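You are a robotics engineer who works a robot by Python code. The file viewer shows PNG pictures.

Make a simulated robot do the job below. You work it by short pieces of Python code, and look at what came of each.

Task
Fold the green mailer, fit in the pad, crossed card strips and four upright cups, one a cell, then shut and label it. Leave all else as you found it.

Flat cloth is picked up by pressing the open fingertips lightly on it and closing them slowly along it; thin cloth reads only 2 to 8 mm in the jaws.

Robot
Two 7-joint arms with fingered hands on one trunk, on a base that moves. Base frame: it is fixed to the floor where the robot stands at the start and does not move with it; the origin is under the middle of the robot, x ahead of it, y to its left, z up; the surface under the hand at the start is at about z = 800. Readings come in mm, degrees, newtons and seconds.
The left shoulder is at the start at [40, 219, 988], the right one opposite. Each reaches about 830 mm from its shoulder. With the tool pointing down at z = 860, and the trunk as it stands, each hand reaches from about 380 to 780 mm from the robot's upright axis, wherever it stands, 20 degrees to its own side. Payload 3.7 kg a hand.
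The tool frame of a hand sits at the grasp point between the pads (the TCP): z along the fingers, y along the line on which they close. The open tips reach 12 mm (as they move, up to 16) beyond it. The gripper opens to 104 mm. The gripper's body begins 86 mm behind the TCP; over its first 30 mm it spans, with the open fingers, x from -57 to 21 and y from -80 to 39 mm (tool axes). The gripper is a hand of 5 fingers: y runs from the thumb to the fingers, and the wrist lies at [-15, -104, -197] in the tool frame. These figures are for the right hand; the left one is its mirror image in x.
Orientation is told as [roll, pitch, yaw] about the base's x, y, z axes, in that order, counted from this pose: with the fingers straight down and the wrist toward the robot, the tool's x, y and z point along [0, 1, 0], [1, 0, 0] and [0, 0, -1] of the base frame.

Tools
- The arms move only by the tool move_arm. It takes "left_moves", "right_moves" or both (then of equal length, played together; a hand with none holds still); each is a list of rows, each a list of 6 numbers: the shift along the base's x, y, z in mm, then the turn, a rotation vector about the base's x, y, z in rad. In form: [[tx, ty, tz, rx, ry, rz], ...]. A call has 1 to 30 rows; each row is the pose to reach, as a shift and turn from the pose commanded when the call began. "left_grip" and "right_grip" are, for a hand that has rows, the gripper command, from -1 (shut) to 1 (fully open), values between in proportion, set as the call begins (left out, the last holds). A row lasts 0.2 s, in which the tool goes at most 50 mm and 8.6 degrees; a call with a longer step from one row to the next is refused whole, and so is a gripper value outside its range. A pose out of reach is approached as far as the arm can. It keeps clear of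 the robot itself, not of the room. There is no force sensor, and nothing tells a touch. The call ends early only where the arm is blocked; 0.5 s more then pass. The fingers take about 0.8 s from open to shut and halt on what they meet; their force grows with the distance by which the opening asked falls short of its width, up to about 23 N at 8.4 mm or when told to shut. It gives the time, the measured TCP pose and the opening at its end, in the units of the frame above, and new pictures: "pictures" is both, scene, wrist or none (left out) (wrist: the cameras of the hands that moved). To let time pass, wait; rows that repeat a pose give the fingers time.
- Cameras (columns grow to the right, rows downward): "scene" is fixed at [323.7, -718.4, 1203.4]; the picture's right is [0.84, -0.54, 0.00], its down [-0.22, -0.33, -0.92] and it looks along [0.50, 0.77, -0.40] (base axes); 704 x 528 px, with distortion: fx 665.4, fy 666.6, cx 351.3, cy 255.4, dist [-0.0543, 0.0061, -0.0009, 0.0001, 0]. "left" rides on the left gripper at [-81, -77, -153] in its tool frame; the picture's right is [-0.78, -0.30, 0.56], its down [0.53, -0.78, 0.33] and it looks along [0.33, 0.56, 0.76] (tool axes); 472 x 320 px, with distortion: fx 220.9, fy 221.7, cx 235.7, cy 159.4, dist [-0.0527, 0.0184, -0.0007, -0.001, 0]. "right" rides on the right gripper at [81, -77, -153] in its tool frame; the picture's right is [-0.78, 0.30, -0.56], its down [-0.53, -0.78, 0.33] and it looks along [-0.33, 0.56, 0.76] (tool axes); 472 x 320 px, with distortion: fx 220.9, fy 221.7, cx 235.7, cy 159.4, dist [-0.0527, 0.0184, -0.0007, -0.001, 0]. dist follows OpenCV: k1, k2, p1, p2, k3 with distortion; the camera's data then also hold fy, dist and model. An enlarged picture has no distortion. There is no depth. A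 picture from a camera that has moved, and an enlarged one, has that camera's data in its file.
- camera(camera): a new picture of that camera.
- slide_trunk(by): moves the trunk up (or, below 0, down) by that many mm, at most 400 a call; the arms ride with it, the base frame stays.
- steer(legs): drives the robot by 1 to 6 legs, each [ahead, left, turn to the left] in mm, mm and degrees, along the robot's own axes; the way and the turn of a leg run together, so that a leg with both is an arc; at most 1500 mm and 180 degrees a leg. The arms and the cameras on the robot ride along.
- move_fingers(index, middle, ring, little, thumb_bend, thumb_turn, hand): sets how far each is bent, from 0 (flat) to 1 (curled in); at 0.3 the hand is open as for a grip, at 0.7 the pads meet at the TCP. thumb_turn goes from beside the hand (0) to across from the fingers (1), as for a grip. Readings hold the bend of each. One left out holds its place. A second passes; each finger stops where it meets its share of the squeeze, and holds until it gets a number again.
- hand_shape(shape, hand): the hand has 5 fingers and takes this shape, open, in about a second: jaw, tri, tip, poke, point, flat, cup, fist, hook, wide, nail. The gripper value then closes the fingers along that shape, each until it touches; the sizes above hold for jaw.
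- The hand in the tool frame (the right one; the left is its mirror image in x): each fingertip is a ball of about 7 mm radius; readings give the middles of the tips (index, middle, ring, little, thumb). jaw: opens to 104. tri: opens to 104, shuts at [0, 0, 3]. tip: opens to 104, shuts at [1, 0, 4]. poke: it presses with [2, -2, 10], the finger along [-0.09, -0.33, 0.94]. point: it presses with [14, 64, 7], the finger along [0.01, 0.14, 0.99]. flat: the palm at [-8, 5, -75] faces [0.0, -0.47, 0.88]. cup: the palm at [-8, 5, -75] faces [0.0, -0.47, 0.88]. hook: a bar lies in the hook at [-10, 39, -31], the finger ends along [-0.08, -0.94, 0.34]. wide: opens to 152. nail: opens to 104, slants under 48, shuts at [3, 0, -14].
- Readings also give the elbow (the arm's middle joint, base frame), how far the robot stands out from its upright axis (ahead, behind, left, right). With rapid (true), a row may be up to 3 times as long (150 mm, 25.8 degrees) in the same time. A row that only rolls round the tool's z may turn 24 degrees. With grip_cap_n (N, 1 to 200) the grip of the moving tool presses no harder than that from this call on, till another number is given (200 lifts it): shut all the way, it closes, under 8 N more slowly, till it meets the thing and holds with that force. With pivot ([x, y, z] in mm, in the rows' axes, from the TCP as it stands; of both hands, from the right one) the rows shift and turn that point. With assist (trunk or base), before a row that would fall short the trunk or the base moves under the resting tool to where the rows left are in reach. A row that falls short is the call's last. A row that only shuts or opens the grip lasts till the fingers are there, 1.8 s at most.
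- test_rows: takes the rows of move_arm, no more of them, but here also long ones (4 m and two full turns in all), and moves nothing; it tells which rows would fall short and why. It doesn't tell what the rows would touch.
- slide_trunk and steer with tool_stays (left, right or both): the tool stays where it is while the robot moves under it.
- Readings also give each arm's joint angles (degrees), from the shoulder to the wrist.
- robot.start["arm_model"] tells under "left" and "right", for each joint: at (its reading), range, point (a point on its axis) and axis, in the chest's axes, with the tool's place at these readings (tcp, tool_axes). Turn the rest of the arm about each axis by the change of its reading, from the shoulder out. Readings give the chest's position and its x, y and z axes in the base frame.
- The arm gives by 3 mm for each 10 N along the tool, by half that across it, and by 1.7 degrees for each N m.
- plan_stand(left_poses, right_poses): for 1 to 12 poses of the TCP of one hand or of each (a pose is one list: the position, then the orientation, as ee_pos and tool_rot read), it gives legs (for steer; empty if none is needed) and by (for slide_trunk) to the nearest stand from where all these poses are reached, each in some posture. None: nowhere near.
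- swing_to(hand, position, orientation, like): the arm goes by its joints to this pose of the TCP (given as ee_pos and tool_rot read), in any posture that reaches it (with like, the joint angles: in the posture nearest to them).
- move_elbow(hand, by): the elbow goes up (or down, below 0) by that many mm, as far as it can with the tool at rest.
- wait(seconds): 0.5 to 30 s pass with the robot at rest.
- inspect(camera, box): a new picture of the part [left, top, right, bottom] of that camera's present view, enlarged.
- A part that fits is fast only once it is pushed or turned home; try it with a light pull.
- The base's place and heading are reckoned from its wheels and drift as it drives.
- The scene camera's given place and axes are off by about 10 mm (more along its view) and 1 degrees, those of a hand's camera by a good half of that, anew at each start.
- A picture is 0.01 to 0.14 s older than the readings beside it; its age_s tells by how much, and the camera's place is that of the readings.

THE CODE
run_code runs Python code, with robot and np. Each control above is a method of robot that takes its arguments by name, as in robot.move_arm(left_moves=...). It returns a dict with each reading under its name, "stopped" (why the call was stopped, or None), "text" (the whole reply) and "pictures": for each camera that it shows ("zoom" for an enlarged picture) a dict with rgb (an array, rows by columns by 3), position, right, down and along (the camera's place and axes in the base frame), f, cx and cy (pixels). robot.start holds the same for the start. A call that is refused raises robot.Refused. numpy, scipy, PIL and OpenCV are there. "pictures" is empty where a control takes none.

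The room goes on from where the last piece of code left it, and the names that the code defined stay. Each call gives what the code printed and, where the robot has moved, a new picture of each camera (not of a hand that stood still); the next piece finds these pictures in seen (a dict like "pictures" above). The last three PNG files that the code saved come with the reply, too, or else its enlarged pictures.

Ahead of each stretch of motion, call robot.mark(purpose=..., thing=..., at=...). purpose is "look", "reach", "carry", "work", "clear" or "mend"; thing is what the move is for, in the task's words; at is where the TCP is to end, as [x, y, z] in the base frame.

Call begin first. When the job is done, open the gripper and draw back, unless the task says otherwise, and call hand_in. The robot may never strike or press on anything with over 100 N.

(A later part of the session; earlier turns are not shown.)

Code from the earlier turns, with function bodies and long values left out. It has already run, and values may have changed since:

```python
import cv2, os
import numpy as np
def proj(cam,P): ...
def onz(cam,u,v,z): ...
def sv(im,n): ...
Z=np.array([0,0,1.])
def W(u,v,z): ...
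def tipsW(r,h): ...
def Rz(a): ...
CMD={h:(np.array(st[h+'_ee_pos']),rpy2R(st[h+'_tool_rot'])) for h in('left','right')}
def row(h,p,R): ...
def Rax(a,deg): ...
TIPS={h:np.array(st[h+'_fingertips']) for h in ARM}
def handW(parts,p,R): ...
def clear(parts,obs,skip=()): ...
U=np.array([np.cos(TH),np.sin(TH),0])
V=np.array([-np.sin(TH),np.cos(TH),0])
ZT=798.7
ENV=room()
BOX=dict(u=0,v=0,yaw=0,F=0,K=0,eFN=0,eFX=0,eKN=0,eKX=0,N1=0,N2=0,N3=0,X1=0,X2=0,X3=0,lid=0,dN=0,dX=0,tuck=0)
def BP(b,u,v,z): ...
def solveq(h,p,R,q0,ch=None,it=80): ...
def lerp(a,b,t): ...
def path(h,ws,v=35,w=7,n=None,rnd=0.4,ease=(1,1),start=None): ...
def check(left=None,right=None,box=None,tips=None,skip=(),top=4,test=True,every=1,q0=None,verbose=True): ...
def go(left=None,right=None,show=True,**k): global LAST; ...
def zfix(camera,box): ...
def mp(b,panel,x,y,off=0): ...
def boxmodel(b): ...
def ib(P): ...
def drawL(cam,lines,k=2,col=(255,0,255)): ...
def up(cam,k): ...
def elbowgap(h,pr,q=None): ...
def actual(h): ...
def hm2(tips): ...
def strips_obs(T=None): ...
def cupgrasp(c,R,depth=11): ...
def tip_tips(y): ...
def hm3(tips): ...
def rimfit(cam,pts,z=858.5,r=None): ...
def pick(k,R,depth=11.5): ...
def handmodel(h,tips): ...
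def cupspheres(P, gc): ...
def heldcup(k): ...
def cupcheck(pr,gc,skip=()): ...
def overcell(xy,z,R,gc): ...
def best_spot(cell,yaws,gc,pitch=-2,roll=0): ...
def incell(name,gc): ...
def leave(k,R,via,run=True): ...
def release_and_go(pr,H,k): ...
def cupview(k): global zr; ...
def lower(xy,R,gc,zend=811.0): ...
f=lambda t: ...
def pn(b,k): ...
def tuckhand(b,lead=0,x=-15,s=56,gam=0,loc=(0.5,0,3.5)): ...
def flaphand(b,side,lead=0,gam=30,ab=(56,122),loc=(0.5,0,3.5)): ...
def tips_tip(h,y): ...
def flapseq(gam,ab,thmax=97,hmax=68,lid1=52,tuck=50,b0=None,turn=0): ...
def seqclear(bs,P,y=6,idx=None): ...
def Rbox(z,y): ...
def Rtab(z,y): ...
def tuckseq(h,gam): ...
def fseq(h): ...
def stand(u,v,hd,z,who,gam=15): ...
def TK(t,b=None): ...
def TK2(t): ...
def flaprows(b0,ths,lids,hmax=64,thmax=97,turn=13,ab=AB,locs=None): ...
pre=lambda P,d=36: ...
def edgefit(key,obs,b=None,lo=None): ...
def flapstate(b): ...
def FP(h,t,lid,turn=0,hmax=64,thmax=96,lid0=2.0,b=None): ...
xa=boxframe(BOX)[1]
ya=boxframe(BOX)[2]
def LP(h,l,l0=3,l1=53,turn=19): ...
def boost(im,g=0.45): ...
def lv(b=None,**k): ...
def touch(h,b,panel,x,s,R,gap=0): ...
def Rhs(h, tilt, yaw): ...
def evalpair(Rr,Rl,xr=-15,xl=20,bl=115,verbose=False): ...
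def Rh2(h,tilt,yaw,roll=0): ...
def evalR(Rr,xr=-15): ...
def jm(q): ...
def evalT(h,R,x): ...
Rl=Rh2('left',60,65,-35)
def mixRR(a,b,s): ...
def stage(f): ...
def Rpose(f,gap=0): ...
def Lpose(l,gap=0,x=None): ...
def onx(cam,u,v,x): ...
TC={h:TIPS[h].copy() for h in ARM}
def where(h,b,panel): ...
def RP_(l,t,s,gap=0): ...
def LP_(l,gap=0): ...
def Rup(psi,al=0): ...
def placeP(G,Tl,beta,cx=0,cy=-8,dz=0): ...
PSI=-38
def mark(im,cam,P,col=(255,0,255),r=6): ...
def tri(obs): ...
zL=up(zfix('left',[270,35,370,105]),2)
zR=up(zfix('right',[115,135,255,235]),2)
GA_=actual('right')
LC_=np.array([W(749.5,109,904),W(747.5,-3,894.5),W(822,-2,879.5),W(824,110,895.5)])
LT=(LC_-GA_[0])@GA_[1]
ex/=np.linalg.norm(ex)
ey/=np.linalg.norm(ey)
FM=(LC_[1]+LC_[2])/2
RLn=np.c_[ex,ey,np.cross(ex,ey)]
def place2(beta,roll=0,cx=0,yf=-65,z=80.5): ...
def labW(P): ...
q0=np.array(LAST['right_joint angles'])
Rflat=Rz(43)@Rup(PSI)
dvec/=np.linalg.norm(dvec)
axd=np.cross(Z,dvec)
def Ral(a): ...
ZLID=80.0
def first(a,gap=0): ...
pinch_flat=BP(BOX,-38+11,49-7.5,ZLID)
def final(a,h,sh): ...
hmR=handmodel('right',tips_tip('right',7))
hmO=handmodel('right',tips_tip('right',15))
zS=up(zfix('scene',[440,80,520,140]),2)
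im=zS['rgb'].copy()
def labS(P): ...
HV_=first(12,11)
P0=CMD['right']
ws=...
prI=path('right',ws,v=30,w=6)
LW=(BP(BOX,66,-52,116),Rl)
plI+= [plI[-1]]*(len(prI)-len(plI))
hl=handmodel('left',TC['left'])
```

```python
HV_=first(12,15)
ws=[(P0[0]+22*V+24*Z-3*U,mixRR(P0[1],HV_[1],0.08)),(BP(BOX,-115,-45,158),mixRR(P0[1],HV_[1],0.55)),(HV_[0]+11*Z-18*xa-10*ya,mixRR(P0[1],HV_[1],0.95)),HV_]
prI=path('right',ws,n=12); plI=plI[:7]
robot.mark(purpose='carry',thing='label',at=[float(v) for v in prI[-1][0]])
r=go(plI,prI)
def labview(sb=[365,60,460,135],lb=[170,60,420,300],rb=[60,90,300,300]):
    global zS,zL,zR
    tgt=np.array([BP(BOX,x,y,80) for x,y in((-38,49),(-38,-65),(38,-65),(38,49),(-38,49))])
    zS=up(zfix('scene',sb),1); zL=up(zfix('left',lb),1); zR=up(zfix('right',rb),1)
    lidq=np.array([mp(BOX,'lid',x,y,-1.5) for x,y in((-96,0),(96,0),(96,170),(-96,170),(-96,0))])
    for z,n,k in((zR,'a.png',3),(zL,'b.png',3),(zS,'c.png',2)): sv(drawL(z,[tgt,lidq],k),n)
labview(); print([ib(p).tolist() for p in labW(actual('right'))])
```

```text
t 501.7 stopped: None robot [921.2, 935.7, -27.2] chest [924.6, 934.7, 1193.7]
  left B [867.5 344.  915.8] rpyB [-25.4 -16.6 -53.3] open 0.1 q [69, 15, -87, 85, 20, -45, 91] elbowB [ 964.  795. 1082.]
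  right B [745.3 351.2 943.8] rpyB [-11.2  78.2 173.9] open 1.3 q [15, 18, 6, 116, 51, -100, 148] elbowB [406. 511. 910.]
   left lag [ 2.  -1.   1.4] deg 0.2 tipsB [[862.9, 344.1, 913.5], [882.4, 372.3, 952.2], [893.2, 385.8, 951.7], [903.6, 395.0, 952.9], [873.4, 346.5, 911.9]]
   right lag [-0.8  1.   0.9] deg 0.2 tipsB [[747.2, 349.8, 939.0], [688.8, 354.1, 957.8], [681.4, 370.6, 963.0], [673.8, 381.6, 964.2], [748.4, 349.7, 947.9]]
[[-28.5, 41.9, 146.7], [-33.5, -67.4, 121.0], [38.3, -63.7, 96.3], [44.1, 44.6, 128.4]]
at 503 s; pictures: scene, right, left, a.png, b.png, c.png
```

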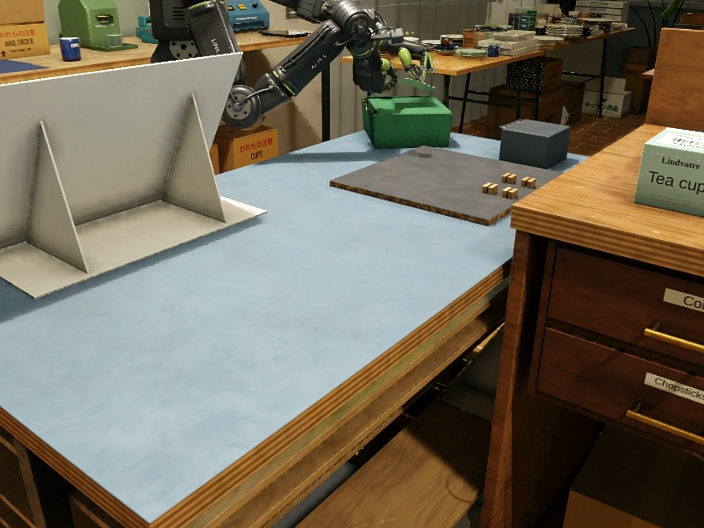

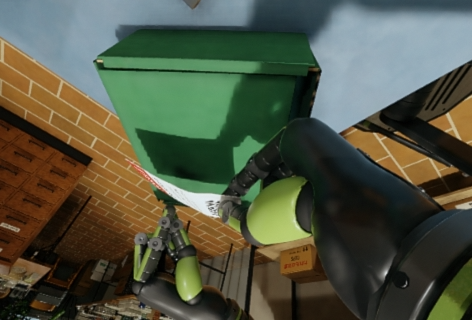

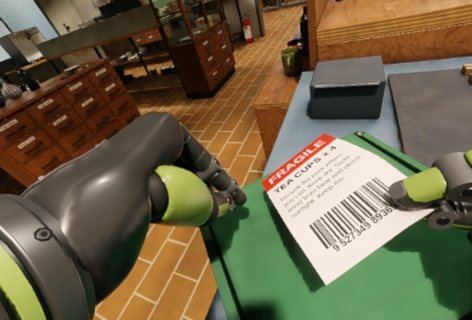

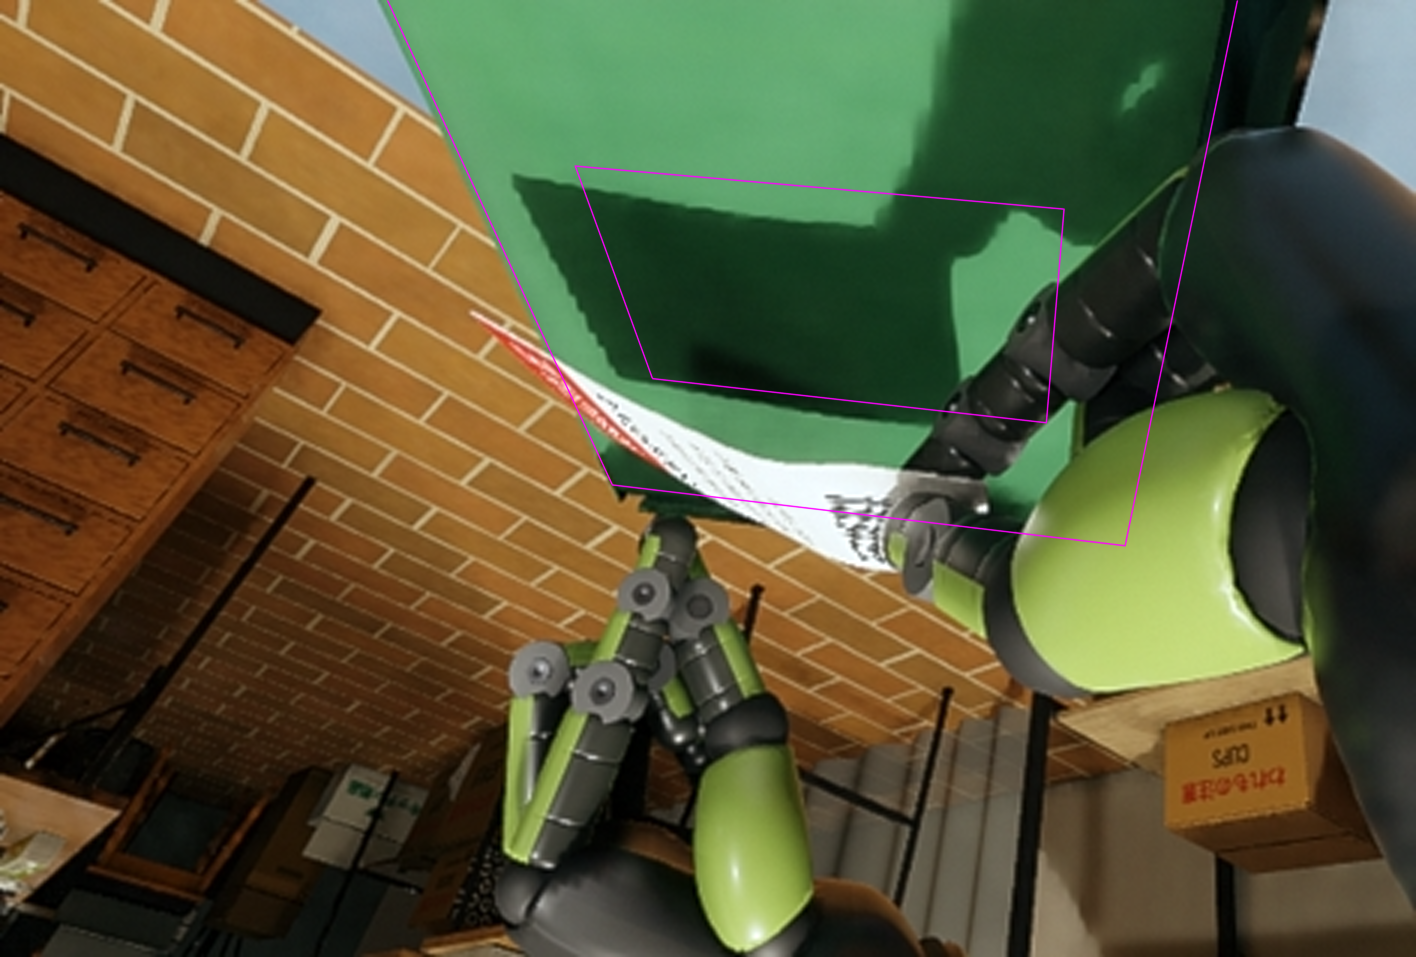

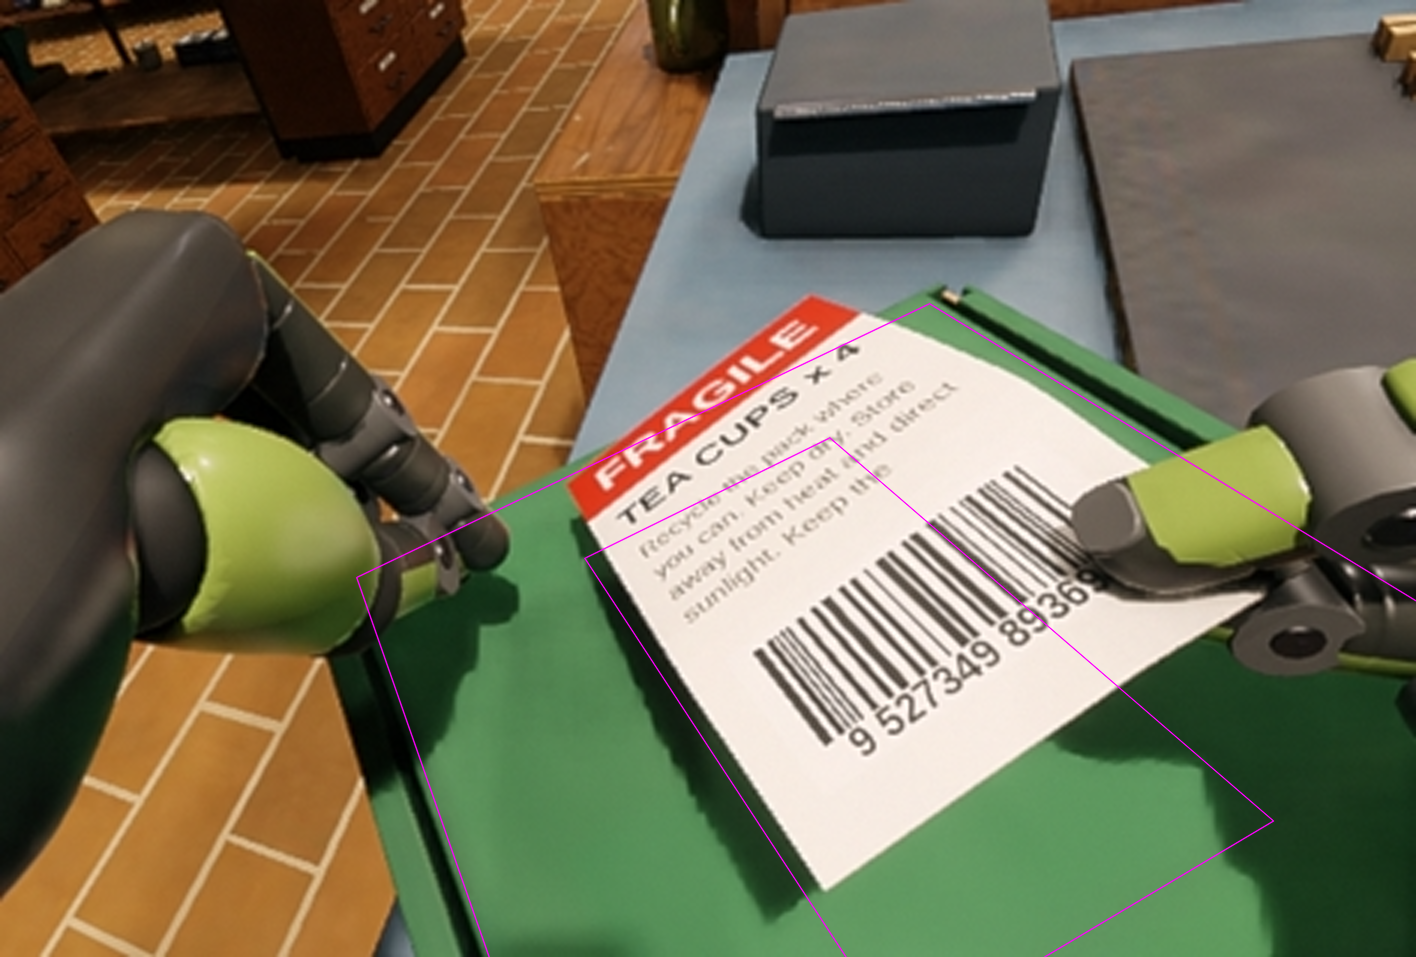

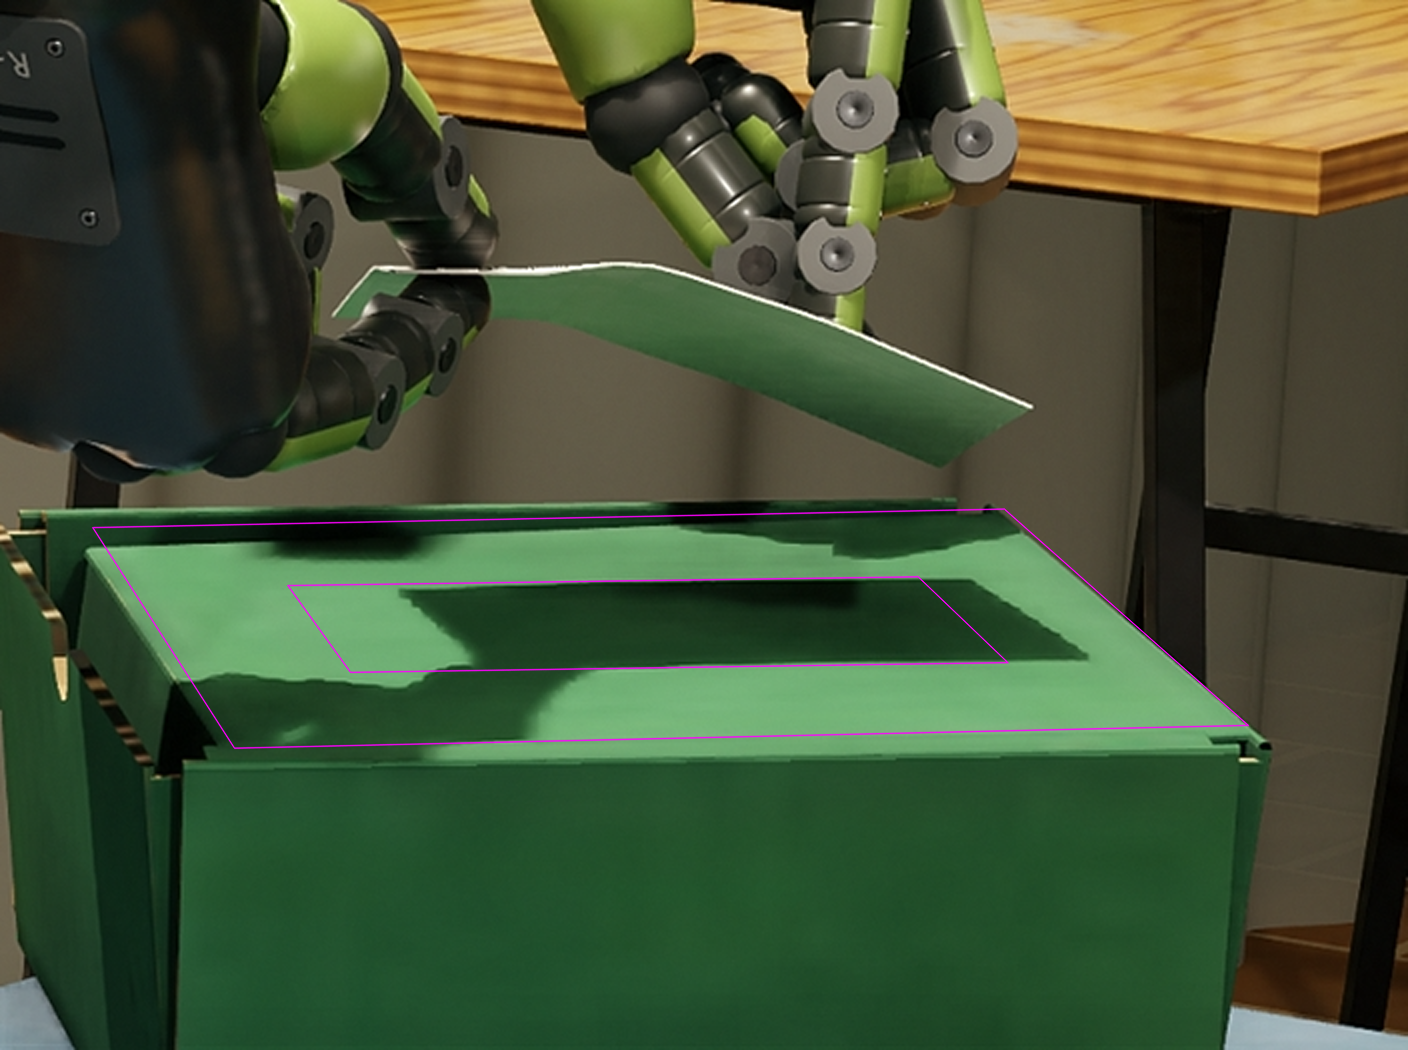

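```python
def sc(uv,k): return tuple((np.array(uv)+0.5)/k-0.5)
def trib(obs): p,res=tri(obs); return ib(W(*p)),res
print('far-',trib([(zS,sc((1032,406),2)),(zL,sc((812,295),3)),(zR,sc((471,313),3))]))
print('far+',trib([(zS,sc((941,467),2)),(zL,sc((567,485),3))]))
print('near+',trib([(zS,sc((334,317),2)),(zL,sc((825,890),3))]))
print('near-',trib([(zS,sc((373,268),2)),(zR,sc((986,481),3))]))
print('lid X front',onx(zS,*sc((88,548),2),96),'lid N back',onx(zS,*sc((1262,737),2),-96),'lid X back',onx(zS,*sc((1000,517),2),96),'X wall top',onx(zS,*sc((500,505),2),104))
```

```text
far- (array([-35.4, -68.3, 125.1]), [[3.1, -7.0], [0.6, 3.2], [-0.5, -1.5]])
far+ (array([ 36. , -69.2, 100.9]), [[4.2, -3.5], [1.1, 2.5]])
near+ (array([ 44.6,  39.5, 125.9]), [[4.0, -0.7], [2.0, 4.1]])
near- (array([-23.8,  42.6, 144.6]), [[6.3, 1.4], [3.8, 1.3]])
lid X front [96.4 77.6 75.7] lid N back [-96.5 -95.5  78.8] lid X back [ 95.5 -92.3  79.3] X wall top [104.    0.   81.1]
at 503 s; pictures: none, as the robot has not moved
```

```python
BOX.update(lid=96.3,tuck=83); BOX['z']=ZT+0.2 if False else BOX['z']
zlid=lambda y:79.5-0.02*(y+93)
Y3=Rz(3)
A1=(BP(BOX,-21,35,122),Y3@Ral(13)); A2=(BP(BOX,-21.7,35,110),Y3@Ral(22))
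dl=actual('right')[0]-CMD['right'][0]
prJ=path('right',[(A1[0]-0.7*dl,A1[1]),(A2[0]-0.7*dl,A2[1])],n=7)
print([ib(p[0]).tolist() for p in prJ])
LH=(BP(BOX,24,-47,102),Rl)
plJ=[CMD['left']]*3+path('left',[(BP(BOX,45,-50,112),Rl),LH],n=5); prJ=prJ+[prJ[-1]]
_=check(plJ,prJ,BOX,top=5)
```

```text
[[-18.5, 33.5, 138.8], [-20.1, 33.9, 127.5], [-21.1, 34.1, 119.4], [-21.4, 34.1, 115.7], [-21.5, 34.1, 112.7], [-21.7, 34.1, 110.4], [-21.7, 34.1, 109.3]]
8 rows; closest: [(2.9, 'r:middle', 'lid', 6), (8.7, 'r:middle', 'tuck', 6), (10.7, 'l:thumb_tip', 'lid', 7), (12.9, 'l:index_tip', 'lid', 7), (13.6, 'r:middle', 'F', 6)]
  arm: [(63.5, 'l:thumb', 'r:thumb_tip', 7), (64.4, 'l:thumb', 'r:thumb', 7), (86.5, 'l:index_tip', 'r:thumb_tip', 4)]
   left q [67, 7, -88, 79, 17, -46, 93] elbow [ 937.  765. 1069.]
   right q [18, 20, 1, 109, 49, -104, 147] elbow [409. 490. 918.]
   ['every row is in reach']
at 505 s; pictures: scene
```

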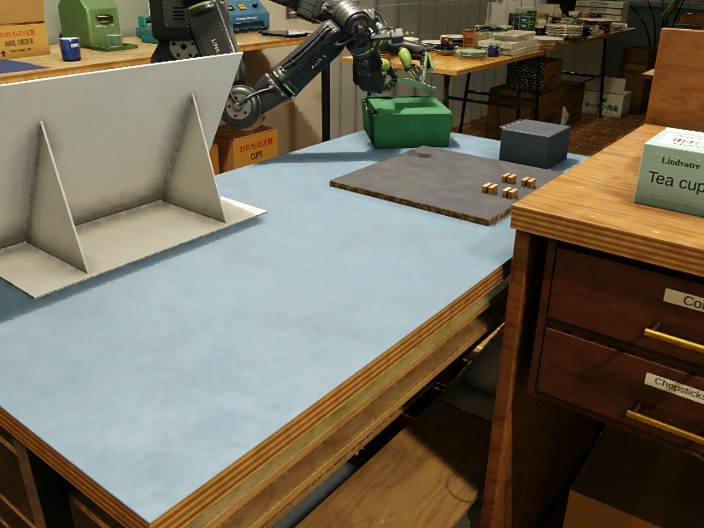

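```python
robot.mark(purpose='carry',thing='label',at=[float(v) for v in prJ[-1][0]])
r=go(plJ,prJ)
labview()
```

```text
t 507.3 stopped: None robot [921.2, 935.7, -27.2] chest [924.5, 934.4, 1193.8]
  left B [832.6 318.9 899.9] rpyB [-25.4 -16.6 -53.3] open 0.1 q [67, 8, -88, 80, 17, -46, 93] elbowB [ 939.  768. 1072.]
  right B [741.2 349.3 907.6] rpyB [-10.7  68.  177.1] open 1.3 q [18, 20, 1, 110, 48, -104, 148] elbowB [406. 493. 919.]
   left lag [ 1.2 -1.1 -0.5] deg 0.2 tipsB [[828.0, 319.0, 897.6], [847.5, 347.1, 936.3], [858.4, 360.6, 935.8], [868.8, 369.9, 937.0], [838.5, 321.3, 896.0]]
   right lag [-1.4  1.2 -0.1] deg 0.2 tipsB [[742.2, 347.9, 902.5], [688.0, 349.3, 931.4], [680.9, 365.5, 938.1], [673.2, 376.0, 940.8], [745.0, 347.9, 911.1]]
at 508 s; pictures: scene, right, left, a.png, b.png, c.png
```

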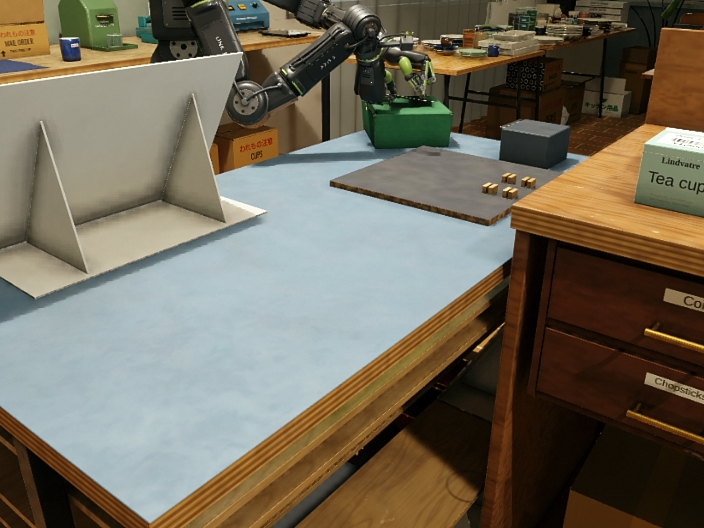

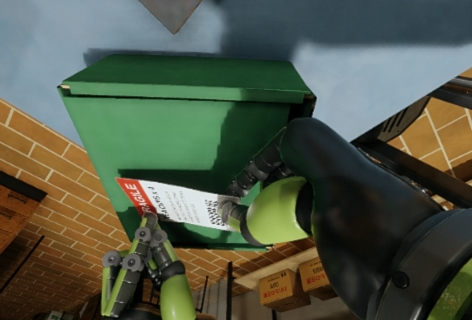

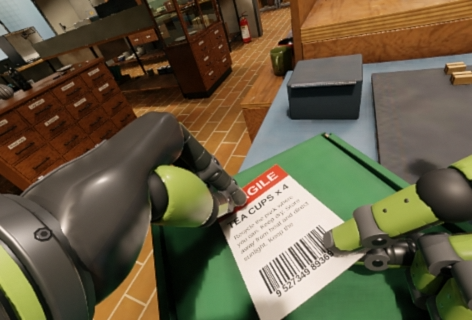

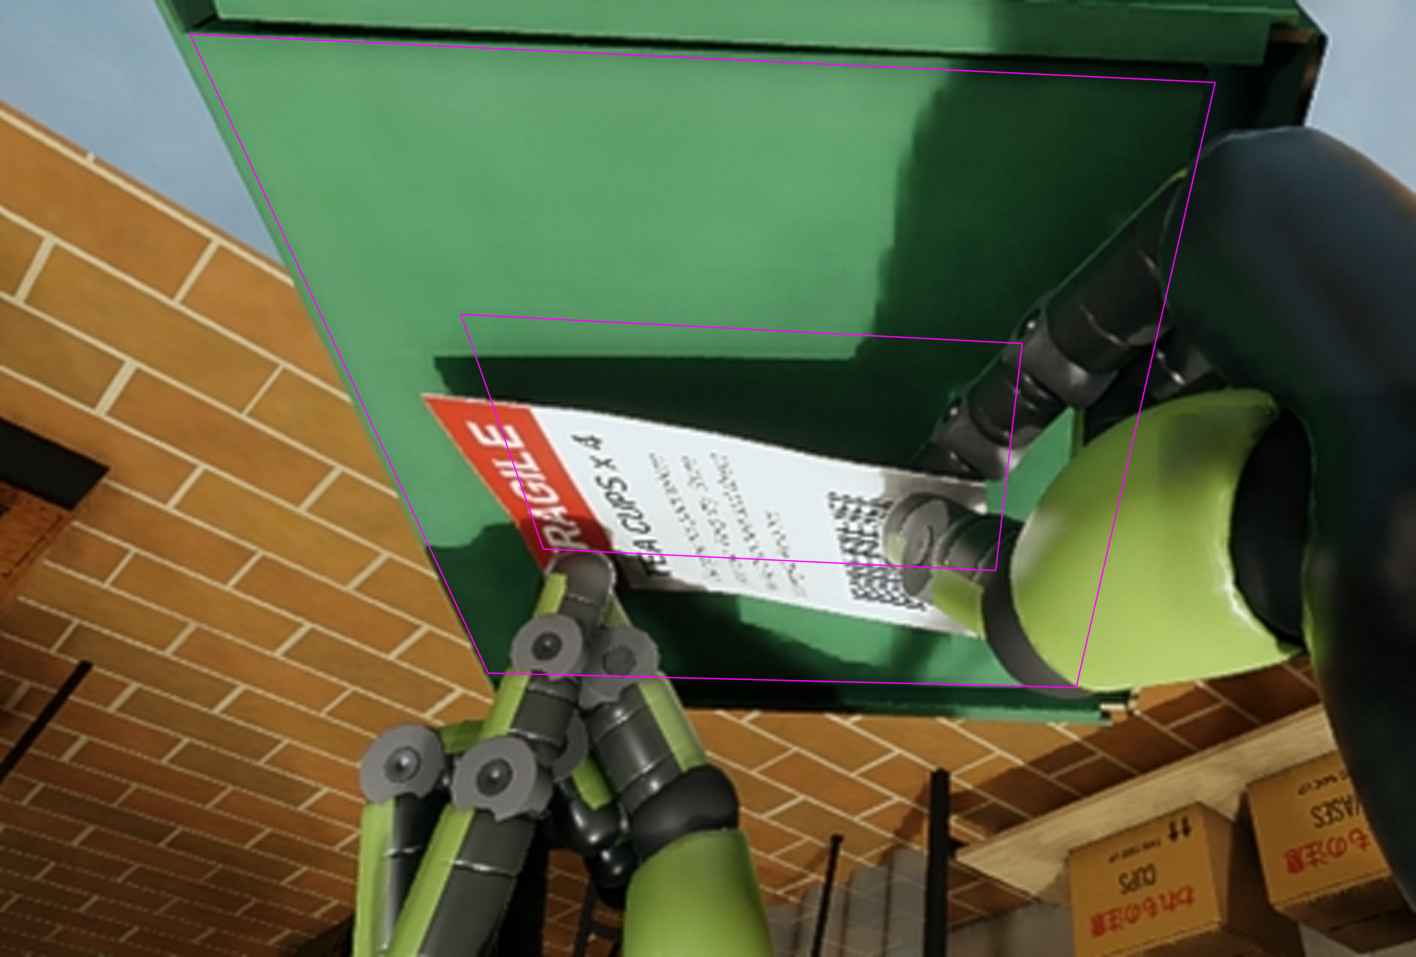

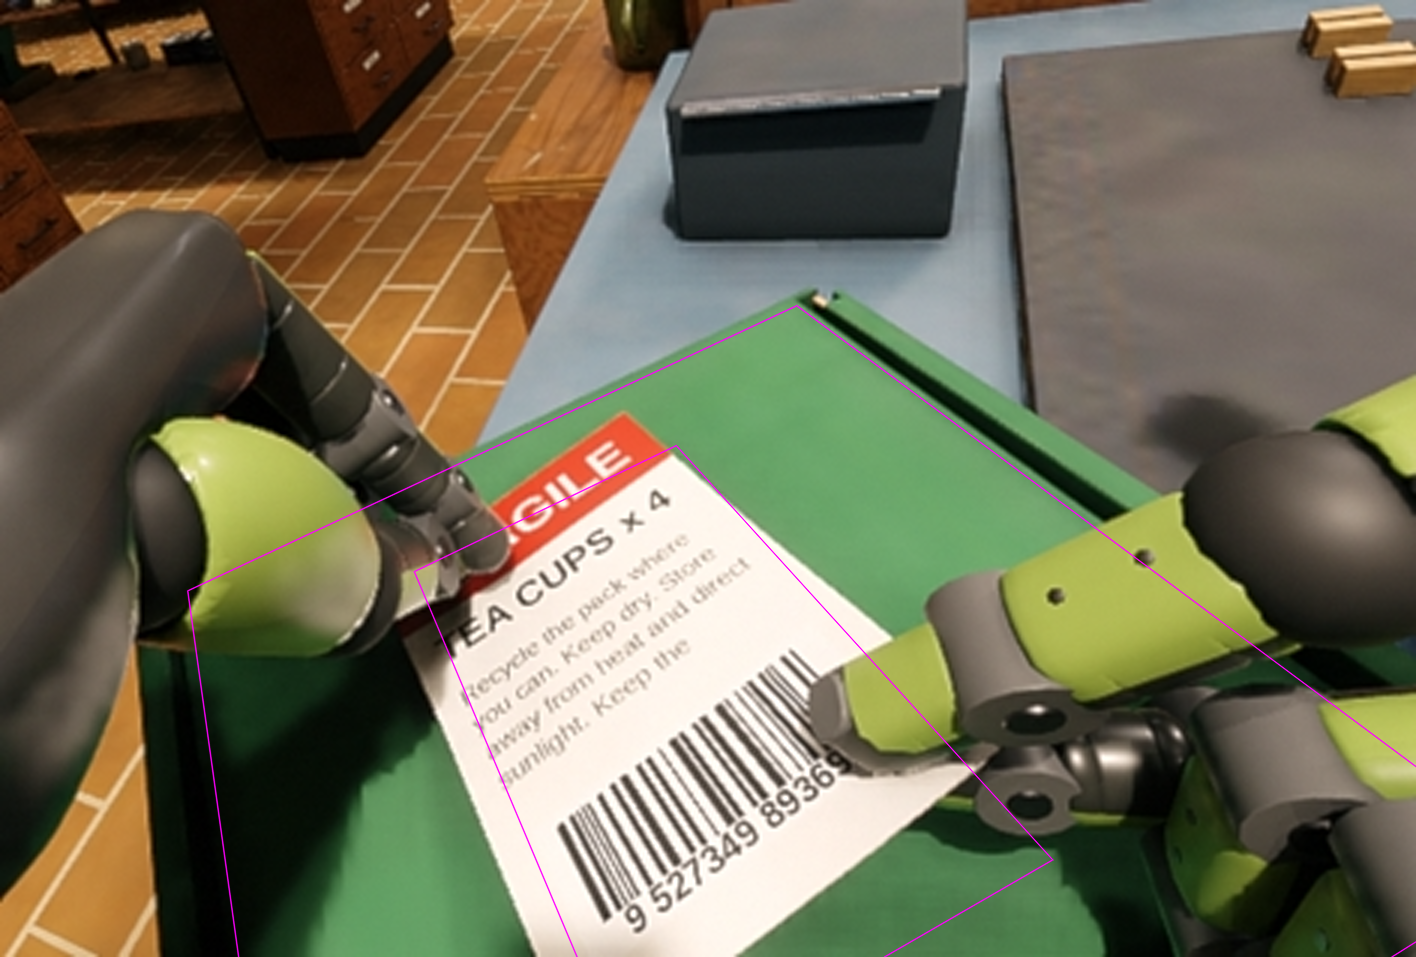

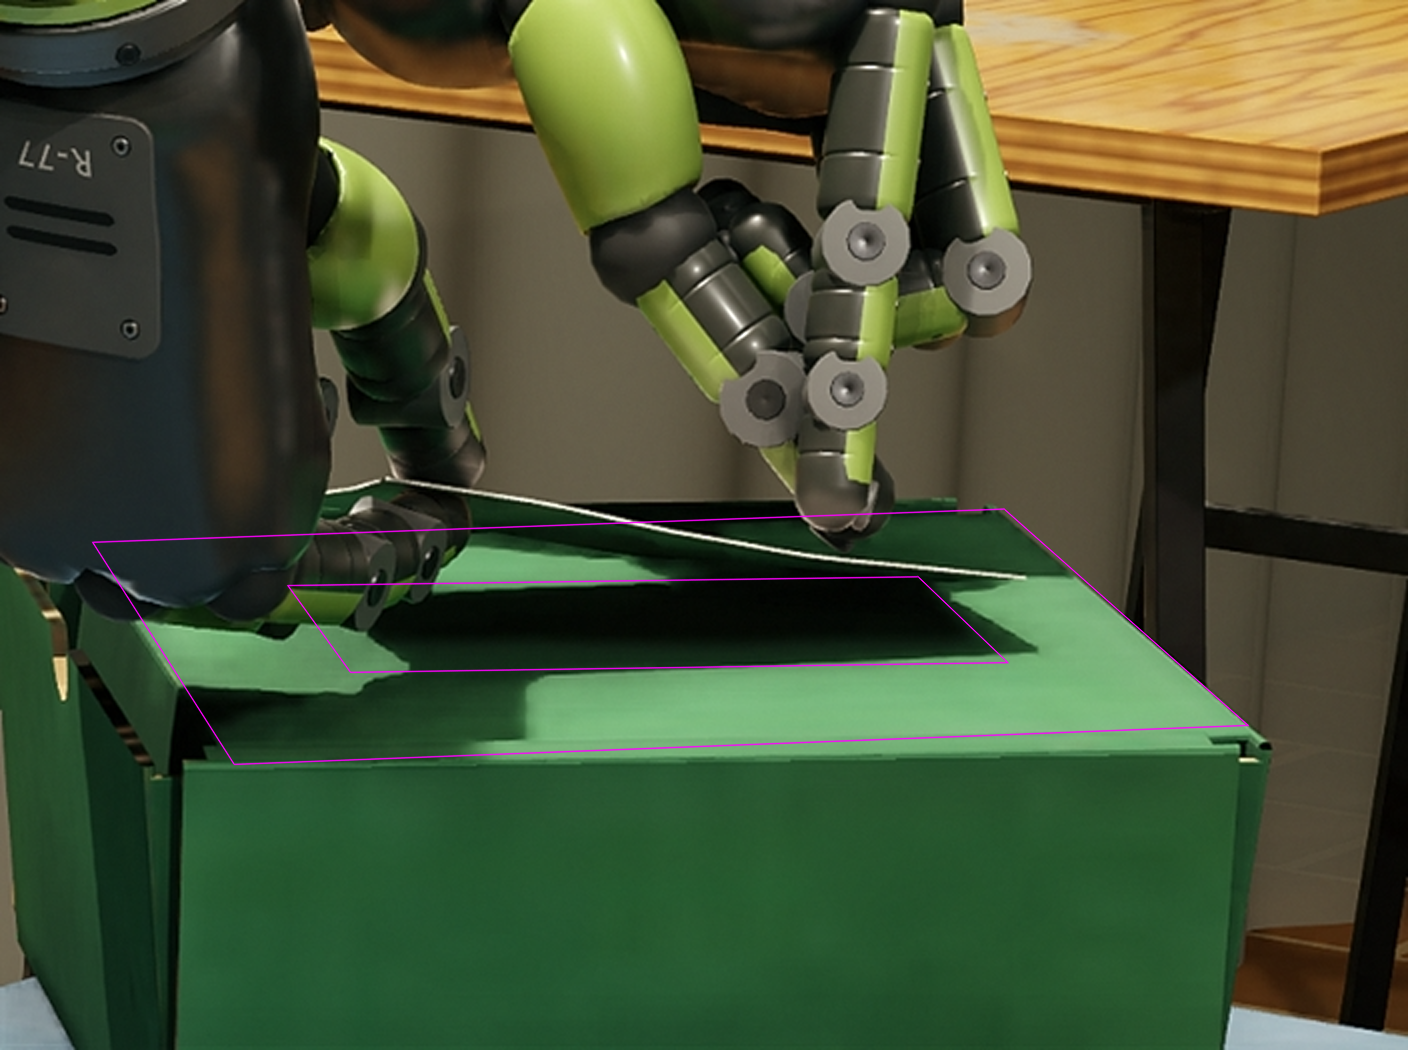

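```python
print('far-',trib([(zS,sc((1025,577),2)),(zL,sc((625,412),3)),(zR,sc((424,396),3))]))
print('near-',trib([(zS,sc((384,479),2)),(zR,sc((986,481),3))]))
zL2=up(zfix('left',[190,150,400,320]),3); sv(zL2['rgb'],'b.png')
zR2=up(zfix('right',[100,160,260,260]),3); sv(zR2['rgb'],'a.png')
for nm,cam,uv in (('far edge R',zR,sc((545,565),3)),('+edge R',zR,sc((700,592),3)),('+edge L',zL,sc((405,640),3)),('+edge L2',zL,sc((480,830),3))):
    print(nm,[ib(onz(cam,*uv,ZT+z)).tolist() for z in(79,83)])
print([ib(p).tolist() for p in tipsW(LAST,'left')[[0,4]]],ib(actual('left')[0]),ib(actual('right')[0]))
```

```text
far- (array([-27.8, -69.8,  93.1]), [[0.8, -2.0], [0.2, 1.2], [-0.5, -0.6]])
near- (array([-30.1,  42.5, 110.7]), [[0.8, 0.7], [0.6, 0.2]])
far edge R [[45.8, -66.4, 79.3], [40.2, -63.8, 83.3]]
+edge R [[54.3, -27.7, 79.3], [48.5, -26.1, 83.3]]
+edge L [[46.2, -47.4, 79.3], [45.9, -44.3, 83.3]]
+edge L2 [[45.6, 1.3, 79.3], [45.3, 3.2, 83.3]]
[[20.8, -45.4, 99.2], [30.1, -50.9, 97.6]] [ 24.1 -48.6 101.5] [-22.   35.9 109.2]
at 511 s; pictures: b.png, a.png
```

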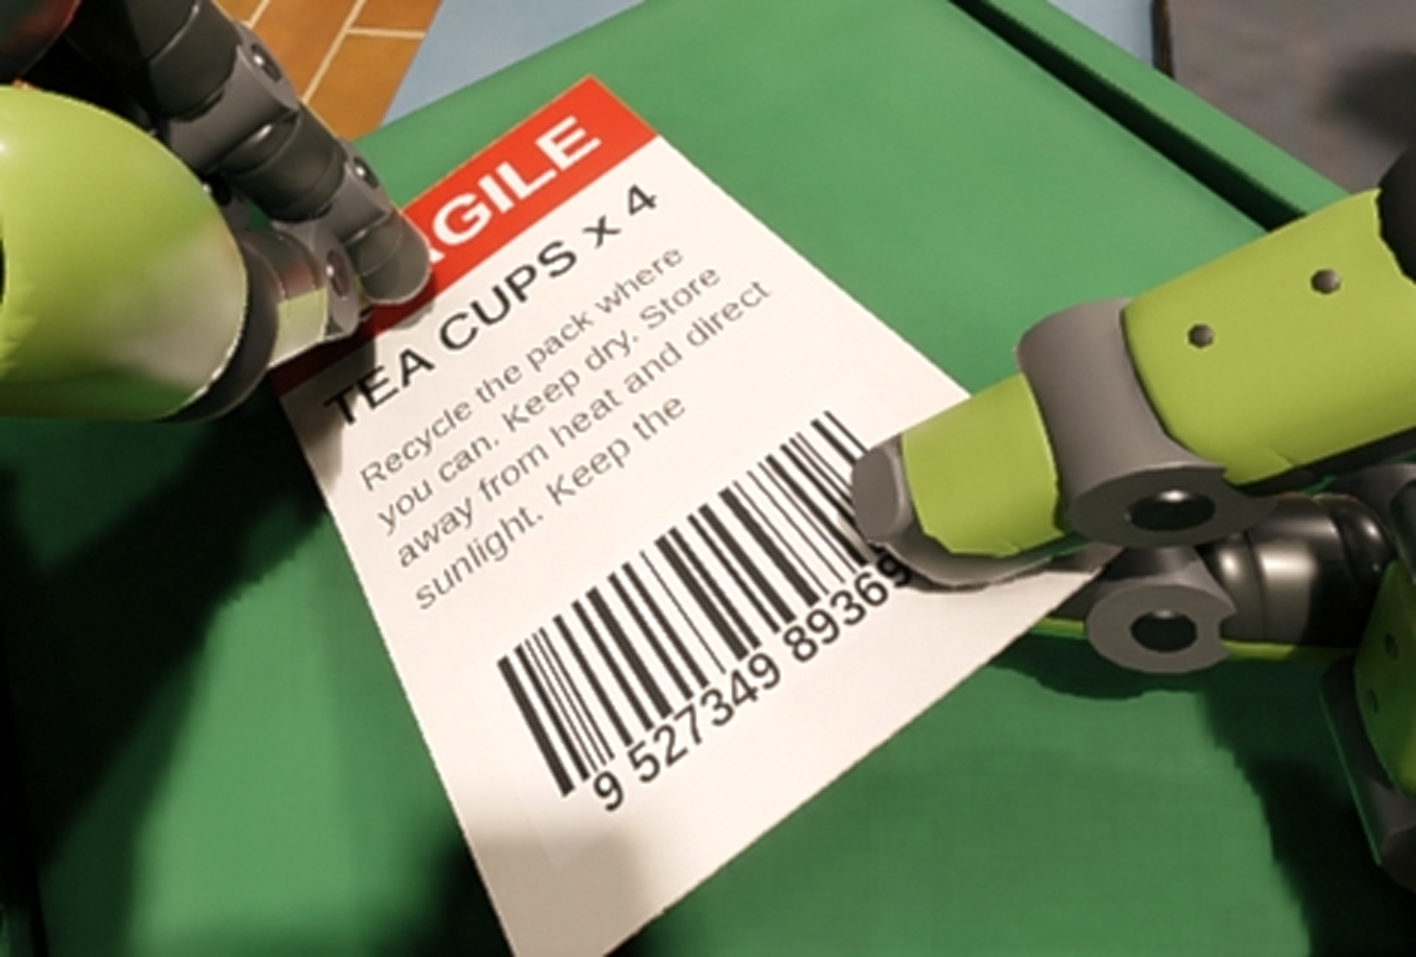

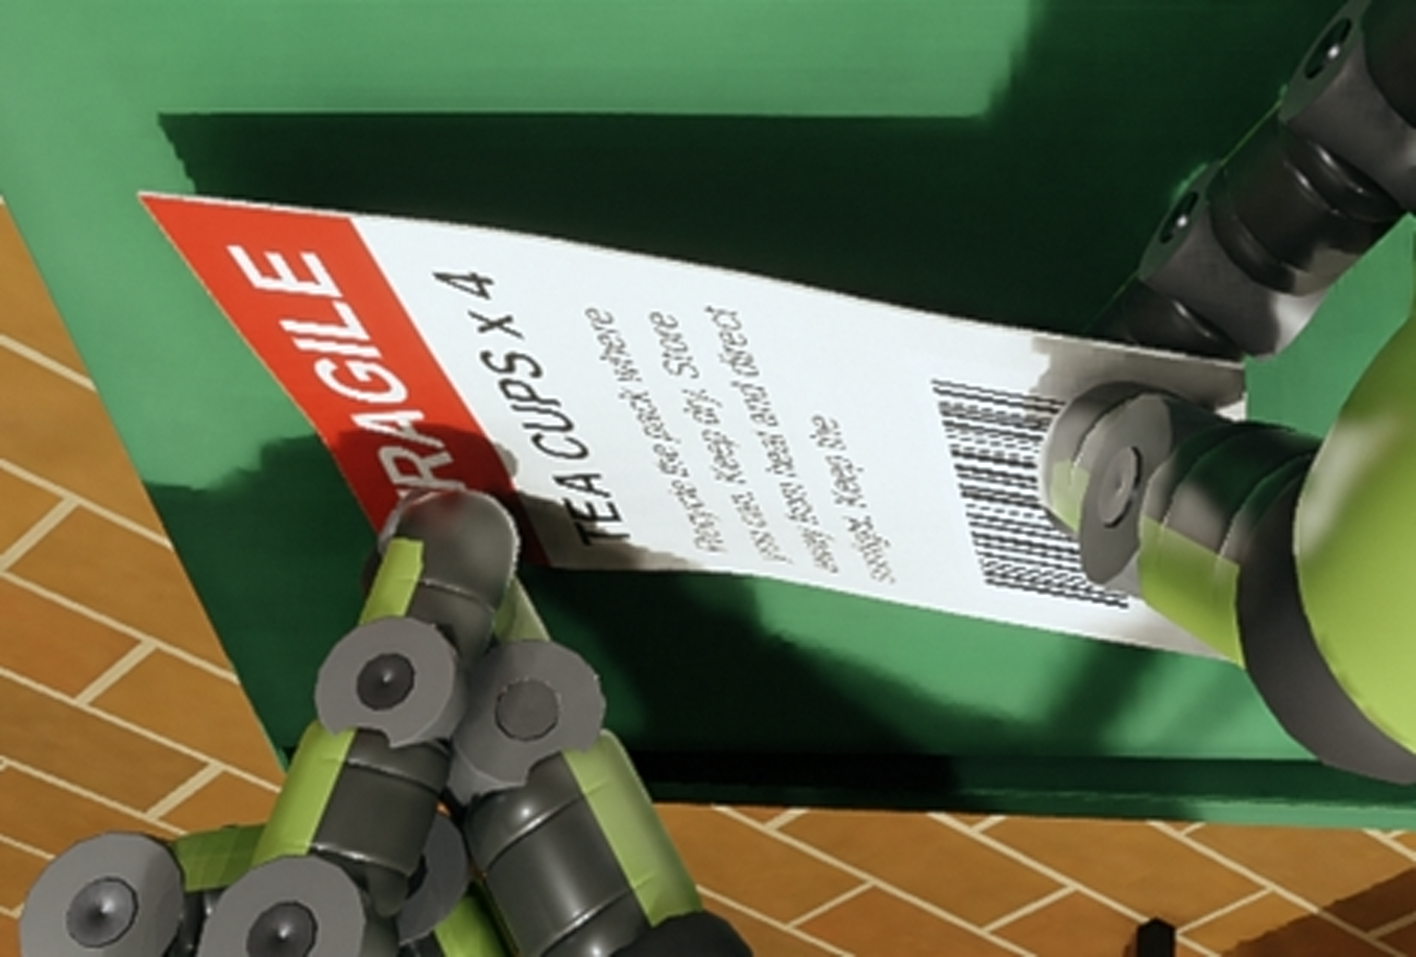

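```python
print(onx(zS,*sc((848,550),2),29),onx(zS,*sc((825,531),2),21))
hl=handW(handmodel('left',TIPS['left']),*actual('left'))
print({k:round(float((v[:,2]-v[:,3]).min()-ZT),1) for k,v in hl.items()})
zS3=up(zfix('scene',[405,85,440,110]),2); sv(boost(zS3['rgb'],0.6),'a.png')
```

```text
[ 28.7 -50.1  86.5] [ 20.8 -44.1  91.4]
{'index': 97.3, 'index_tip': 91.9, 'middle': 116.1, 'middle_tip': 130.6, 'ring': 113.7, 'ring_tip': 130.1, 'little': 114.7, 'little_tip': 131.3, 'thumb': 92.9, 'thumb_tip': 89.8, 'palm': 145.2, 'wrist': 159.4, 'cam': 218.2}
at 513 s; pictures: a.png
```

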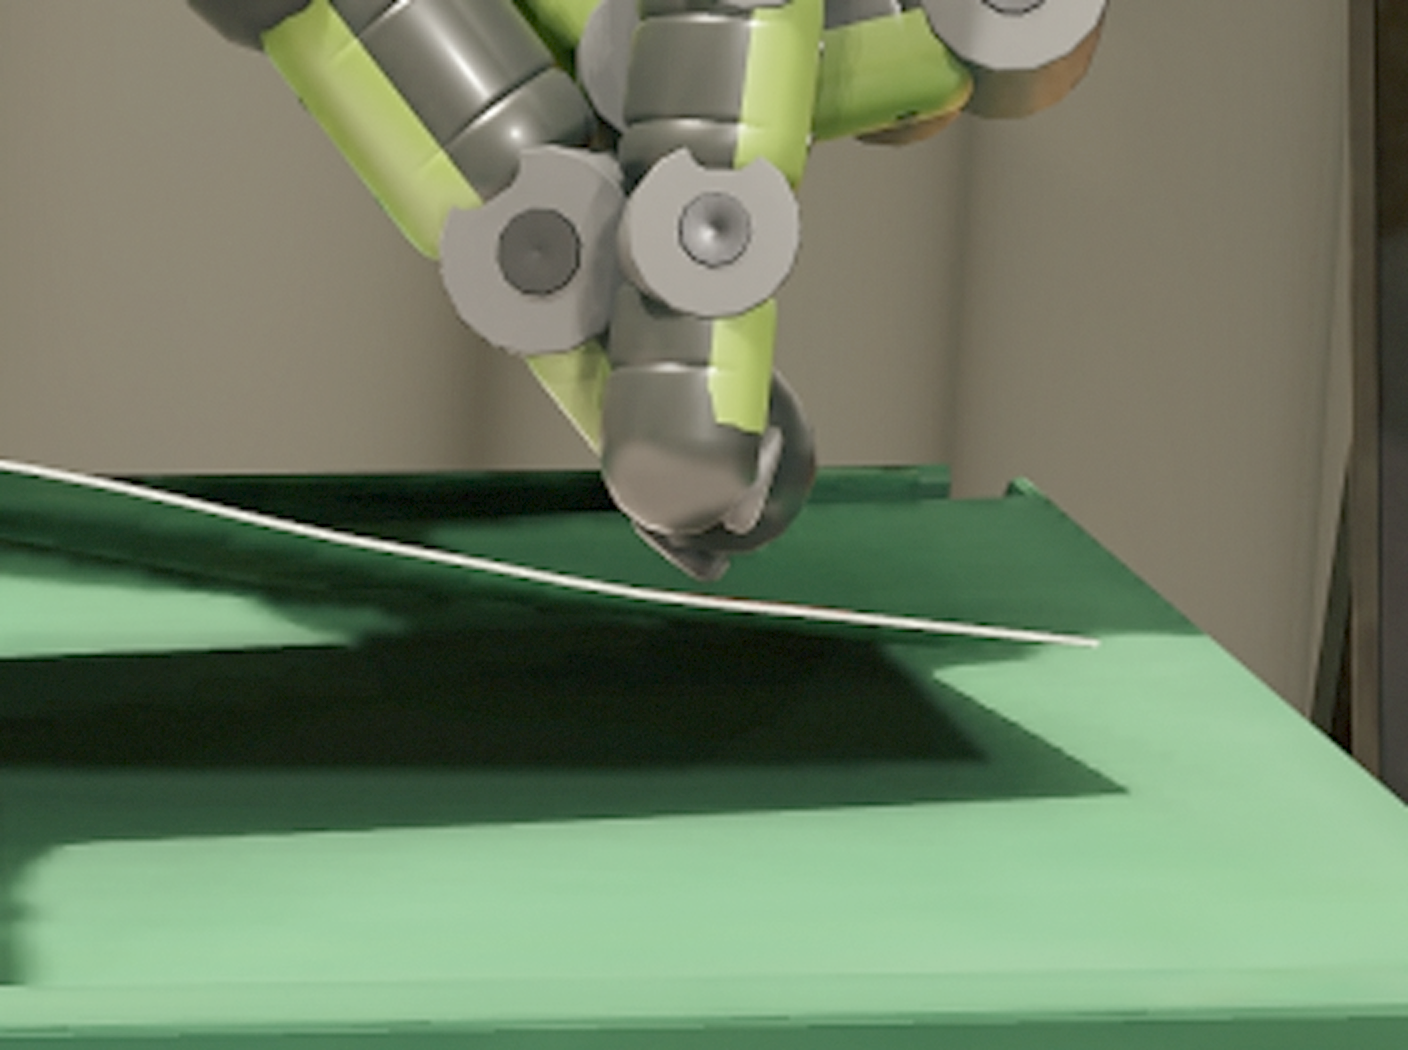

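```python
p0=CMD['left'][0]; pr0,Rr0=CMD['right']
plK=[(p0-a*xa+b*ya-z*Z,Rl) for a,b,z in((1,0.3,3.5),(2,0.8,7.5),(2.3,1,10.5),(2.3,1,12))]
prK=[(pr0+s*dvec,Rr0) for s in(0.4,1.0,1.5,1.5)]
robot.mark(purpose='work',thing='label: press its far end onto the lid',at=[float(v) for v in plK[-1][0]])
r=go(plK,prK)
labview()
```

```text
t 514.8 stopped: None robot [921.2, 935.7, -27.2] chest [923.6, 934.6, 1195.7]
  left B [830.2 319.5 893.1] rpyB [-25.4 -16.8 -53.3] open 0.1 q [66, 7, -88, 78, 15, -46, 94] elbowB [ 934.  767. 1065.]
  right B [743.2 349.5 907.8] rpyB [-10.6  68.  177.1] open 0.7 q [18, 20, 1, 110, 48, -104, 148] elbowB [407. 492. 919.]
   left lag [1.2 0.4 4.7] deg 0.2 tipsB [[826.1, 318.6, 892.3], [845.0, 347.9, 929.4], [855.9, 361.4, 928.9], [866.3, 370.7, 930.1], [836.7, 321.9, 890.9]]
   right lag [-0.9  1.5  0.1] deg 0.3 tipsB [[744.2, 348.2, 902.7], [689.9, 349.7, 931.6], [682.8, 365.8, 938.3], [675.2, 376.4, 941.0], [748.0, 348.5, 913.3]]
at 516 s; pictures: scene, left, a.png, b.png, c.png
```

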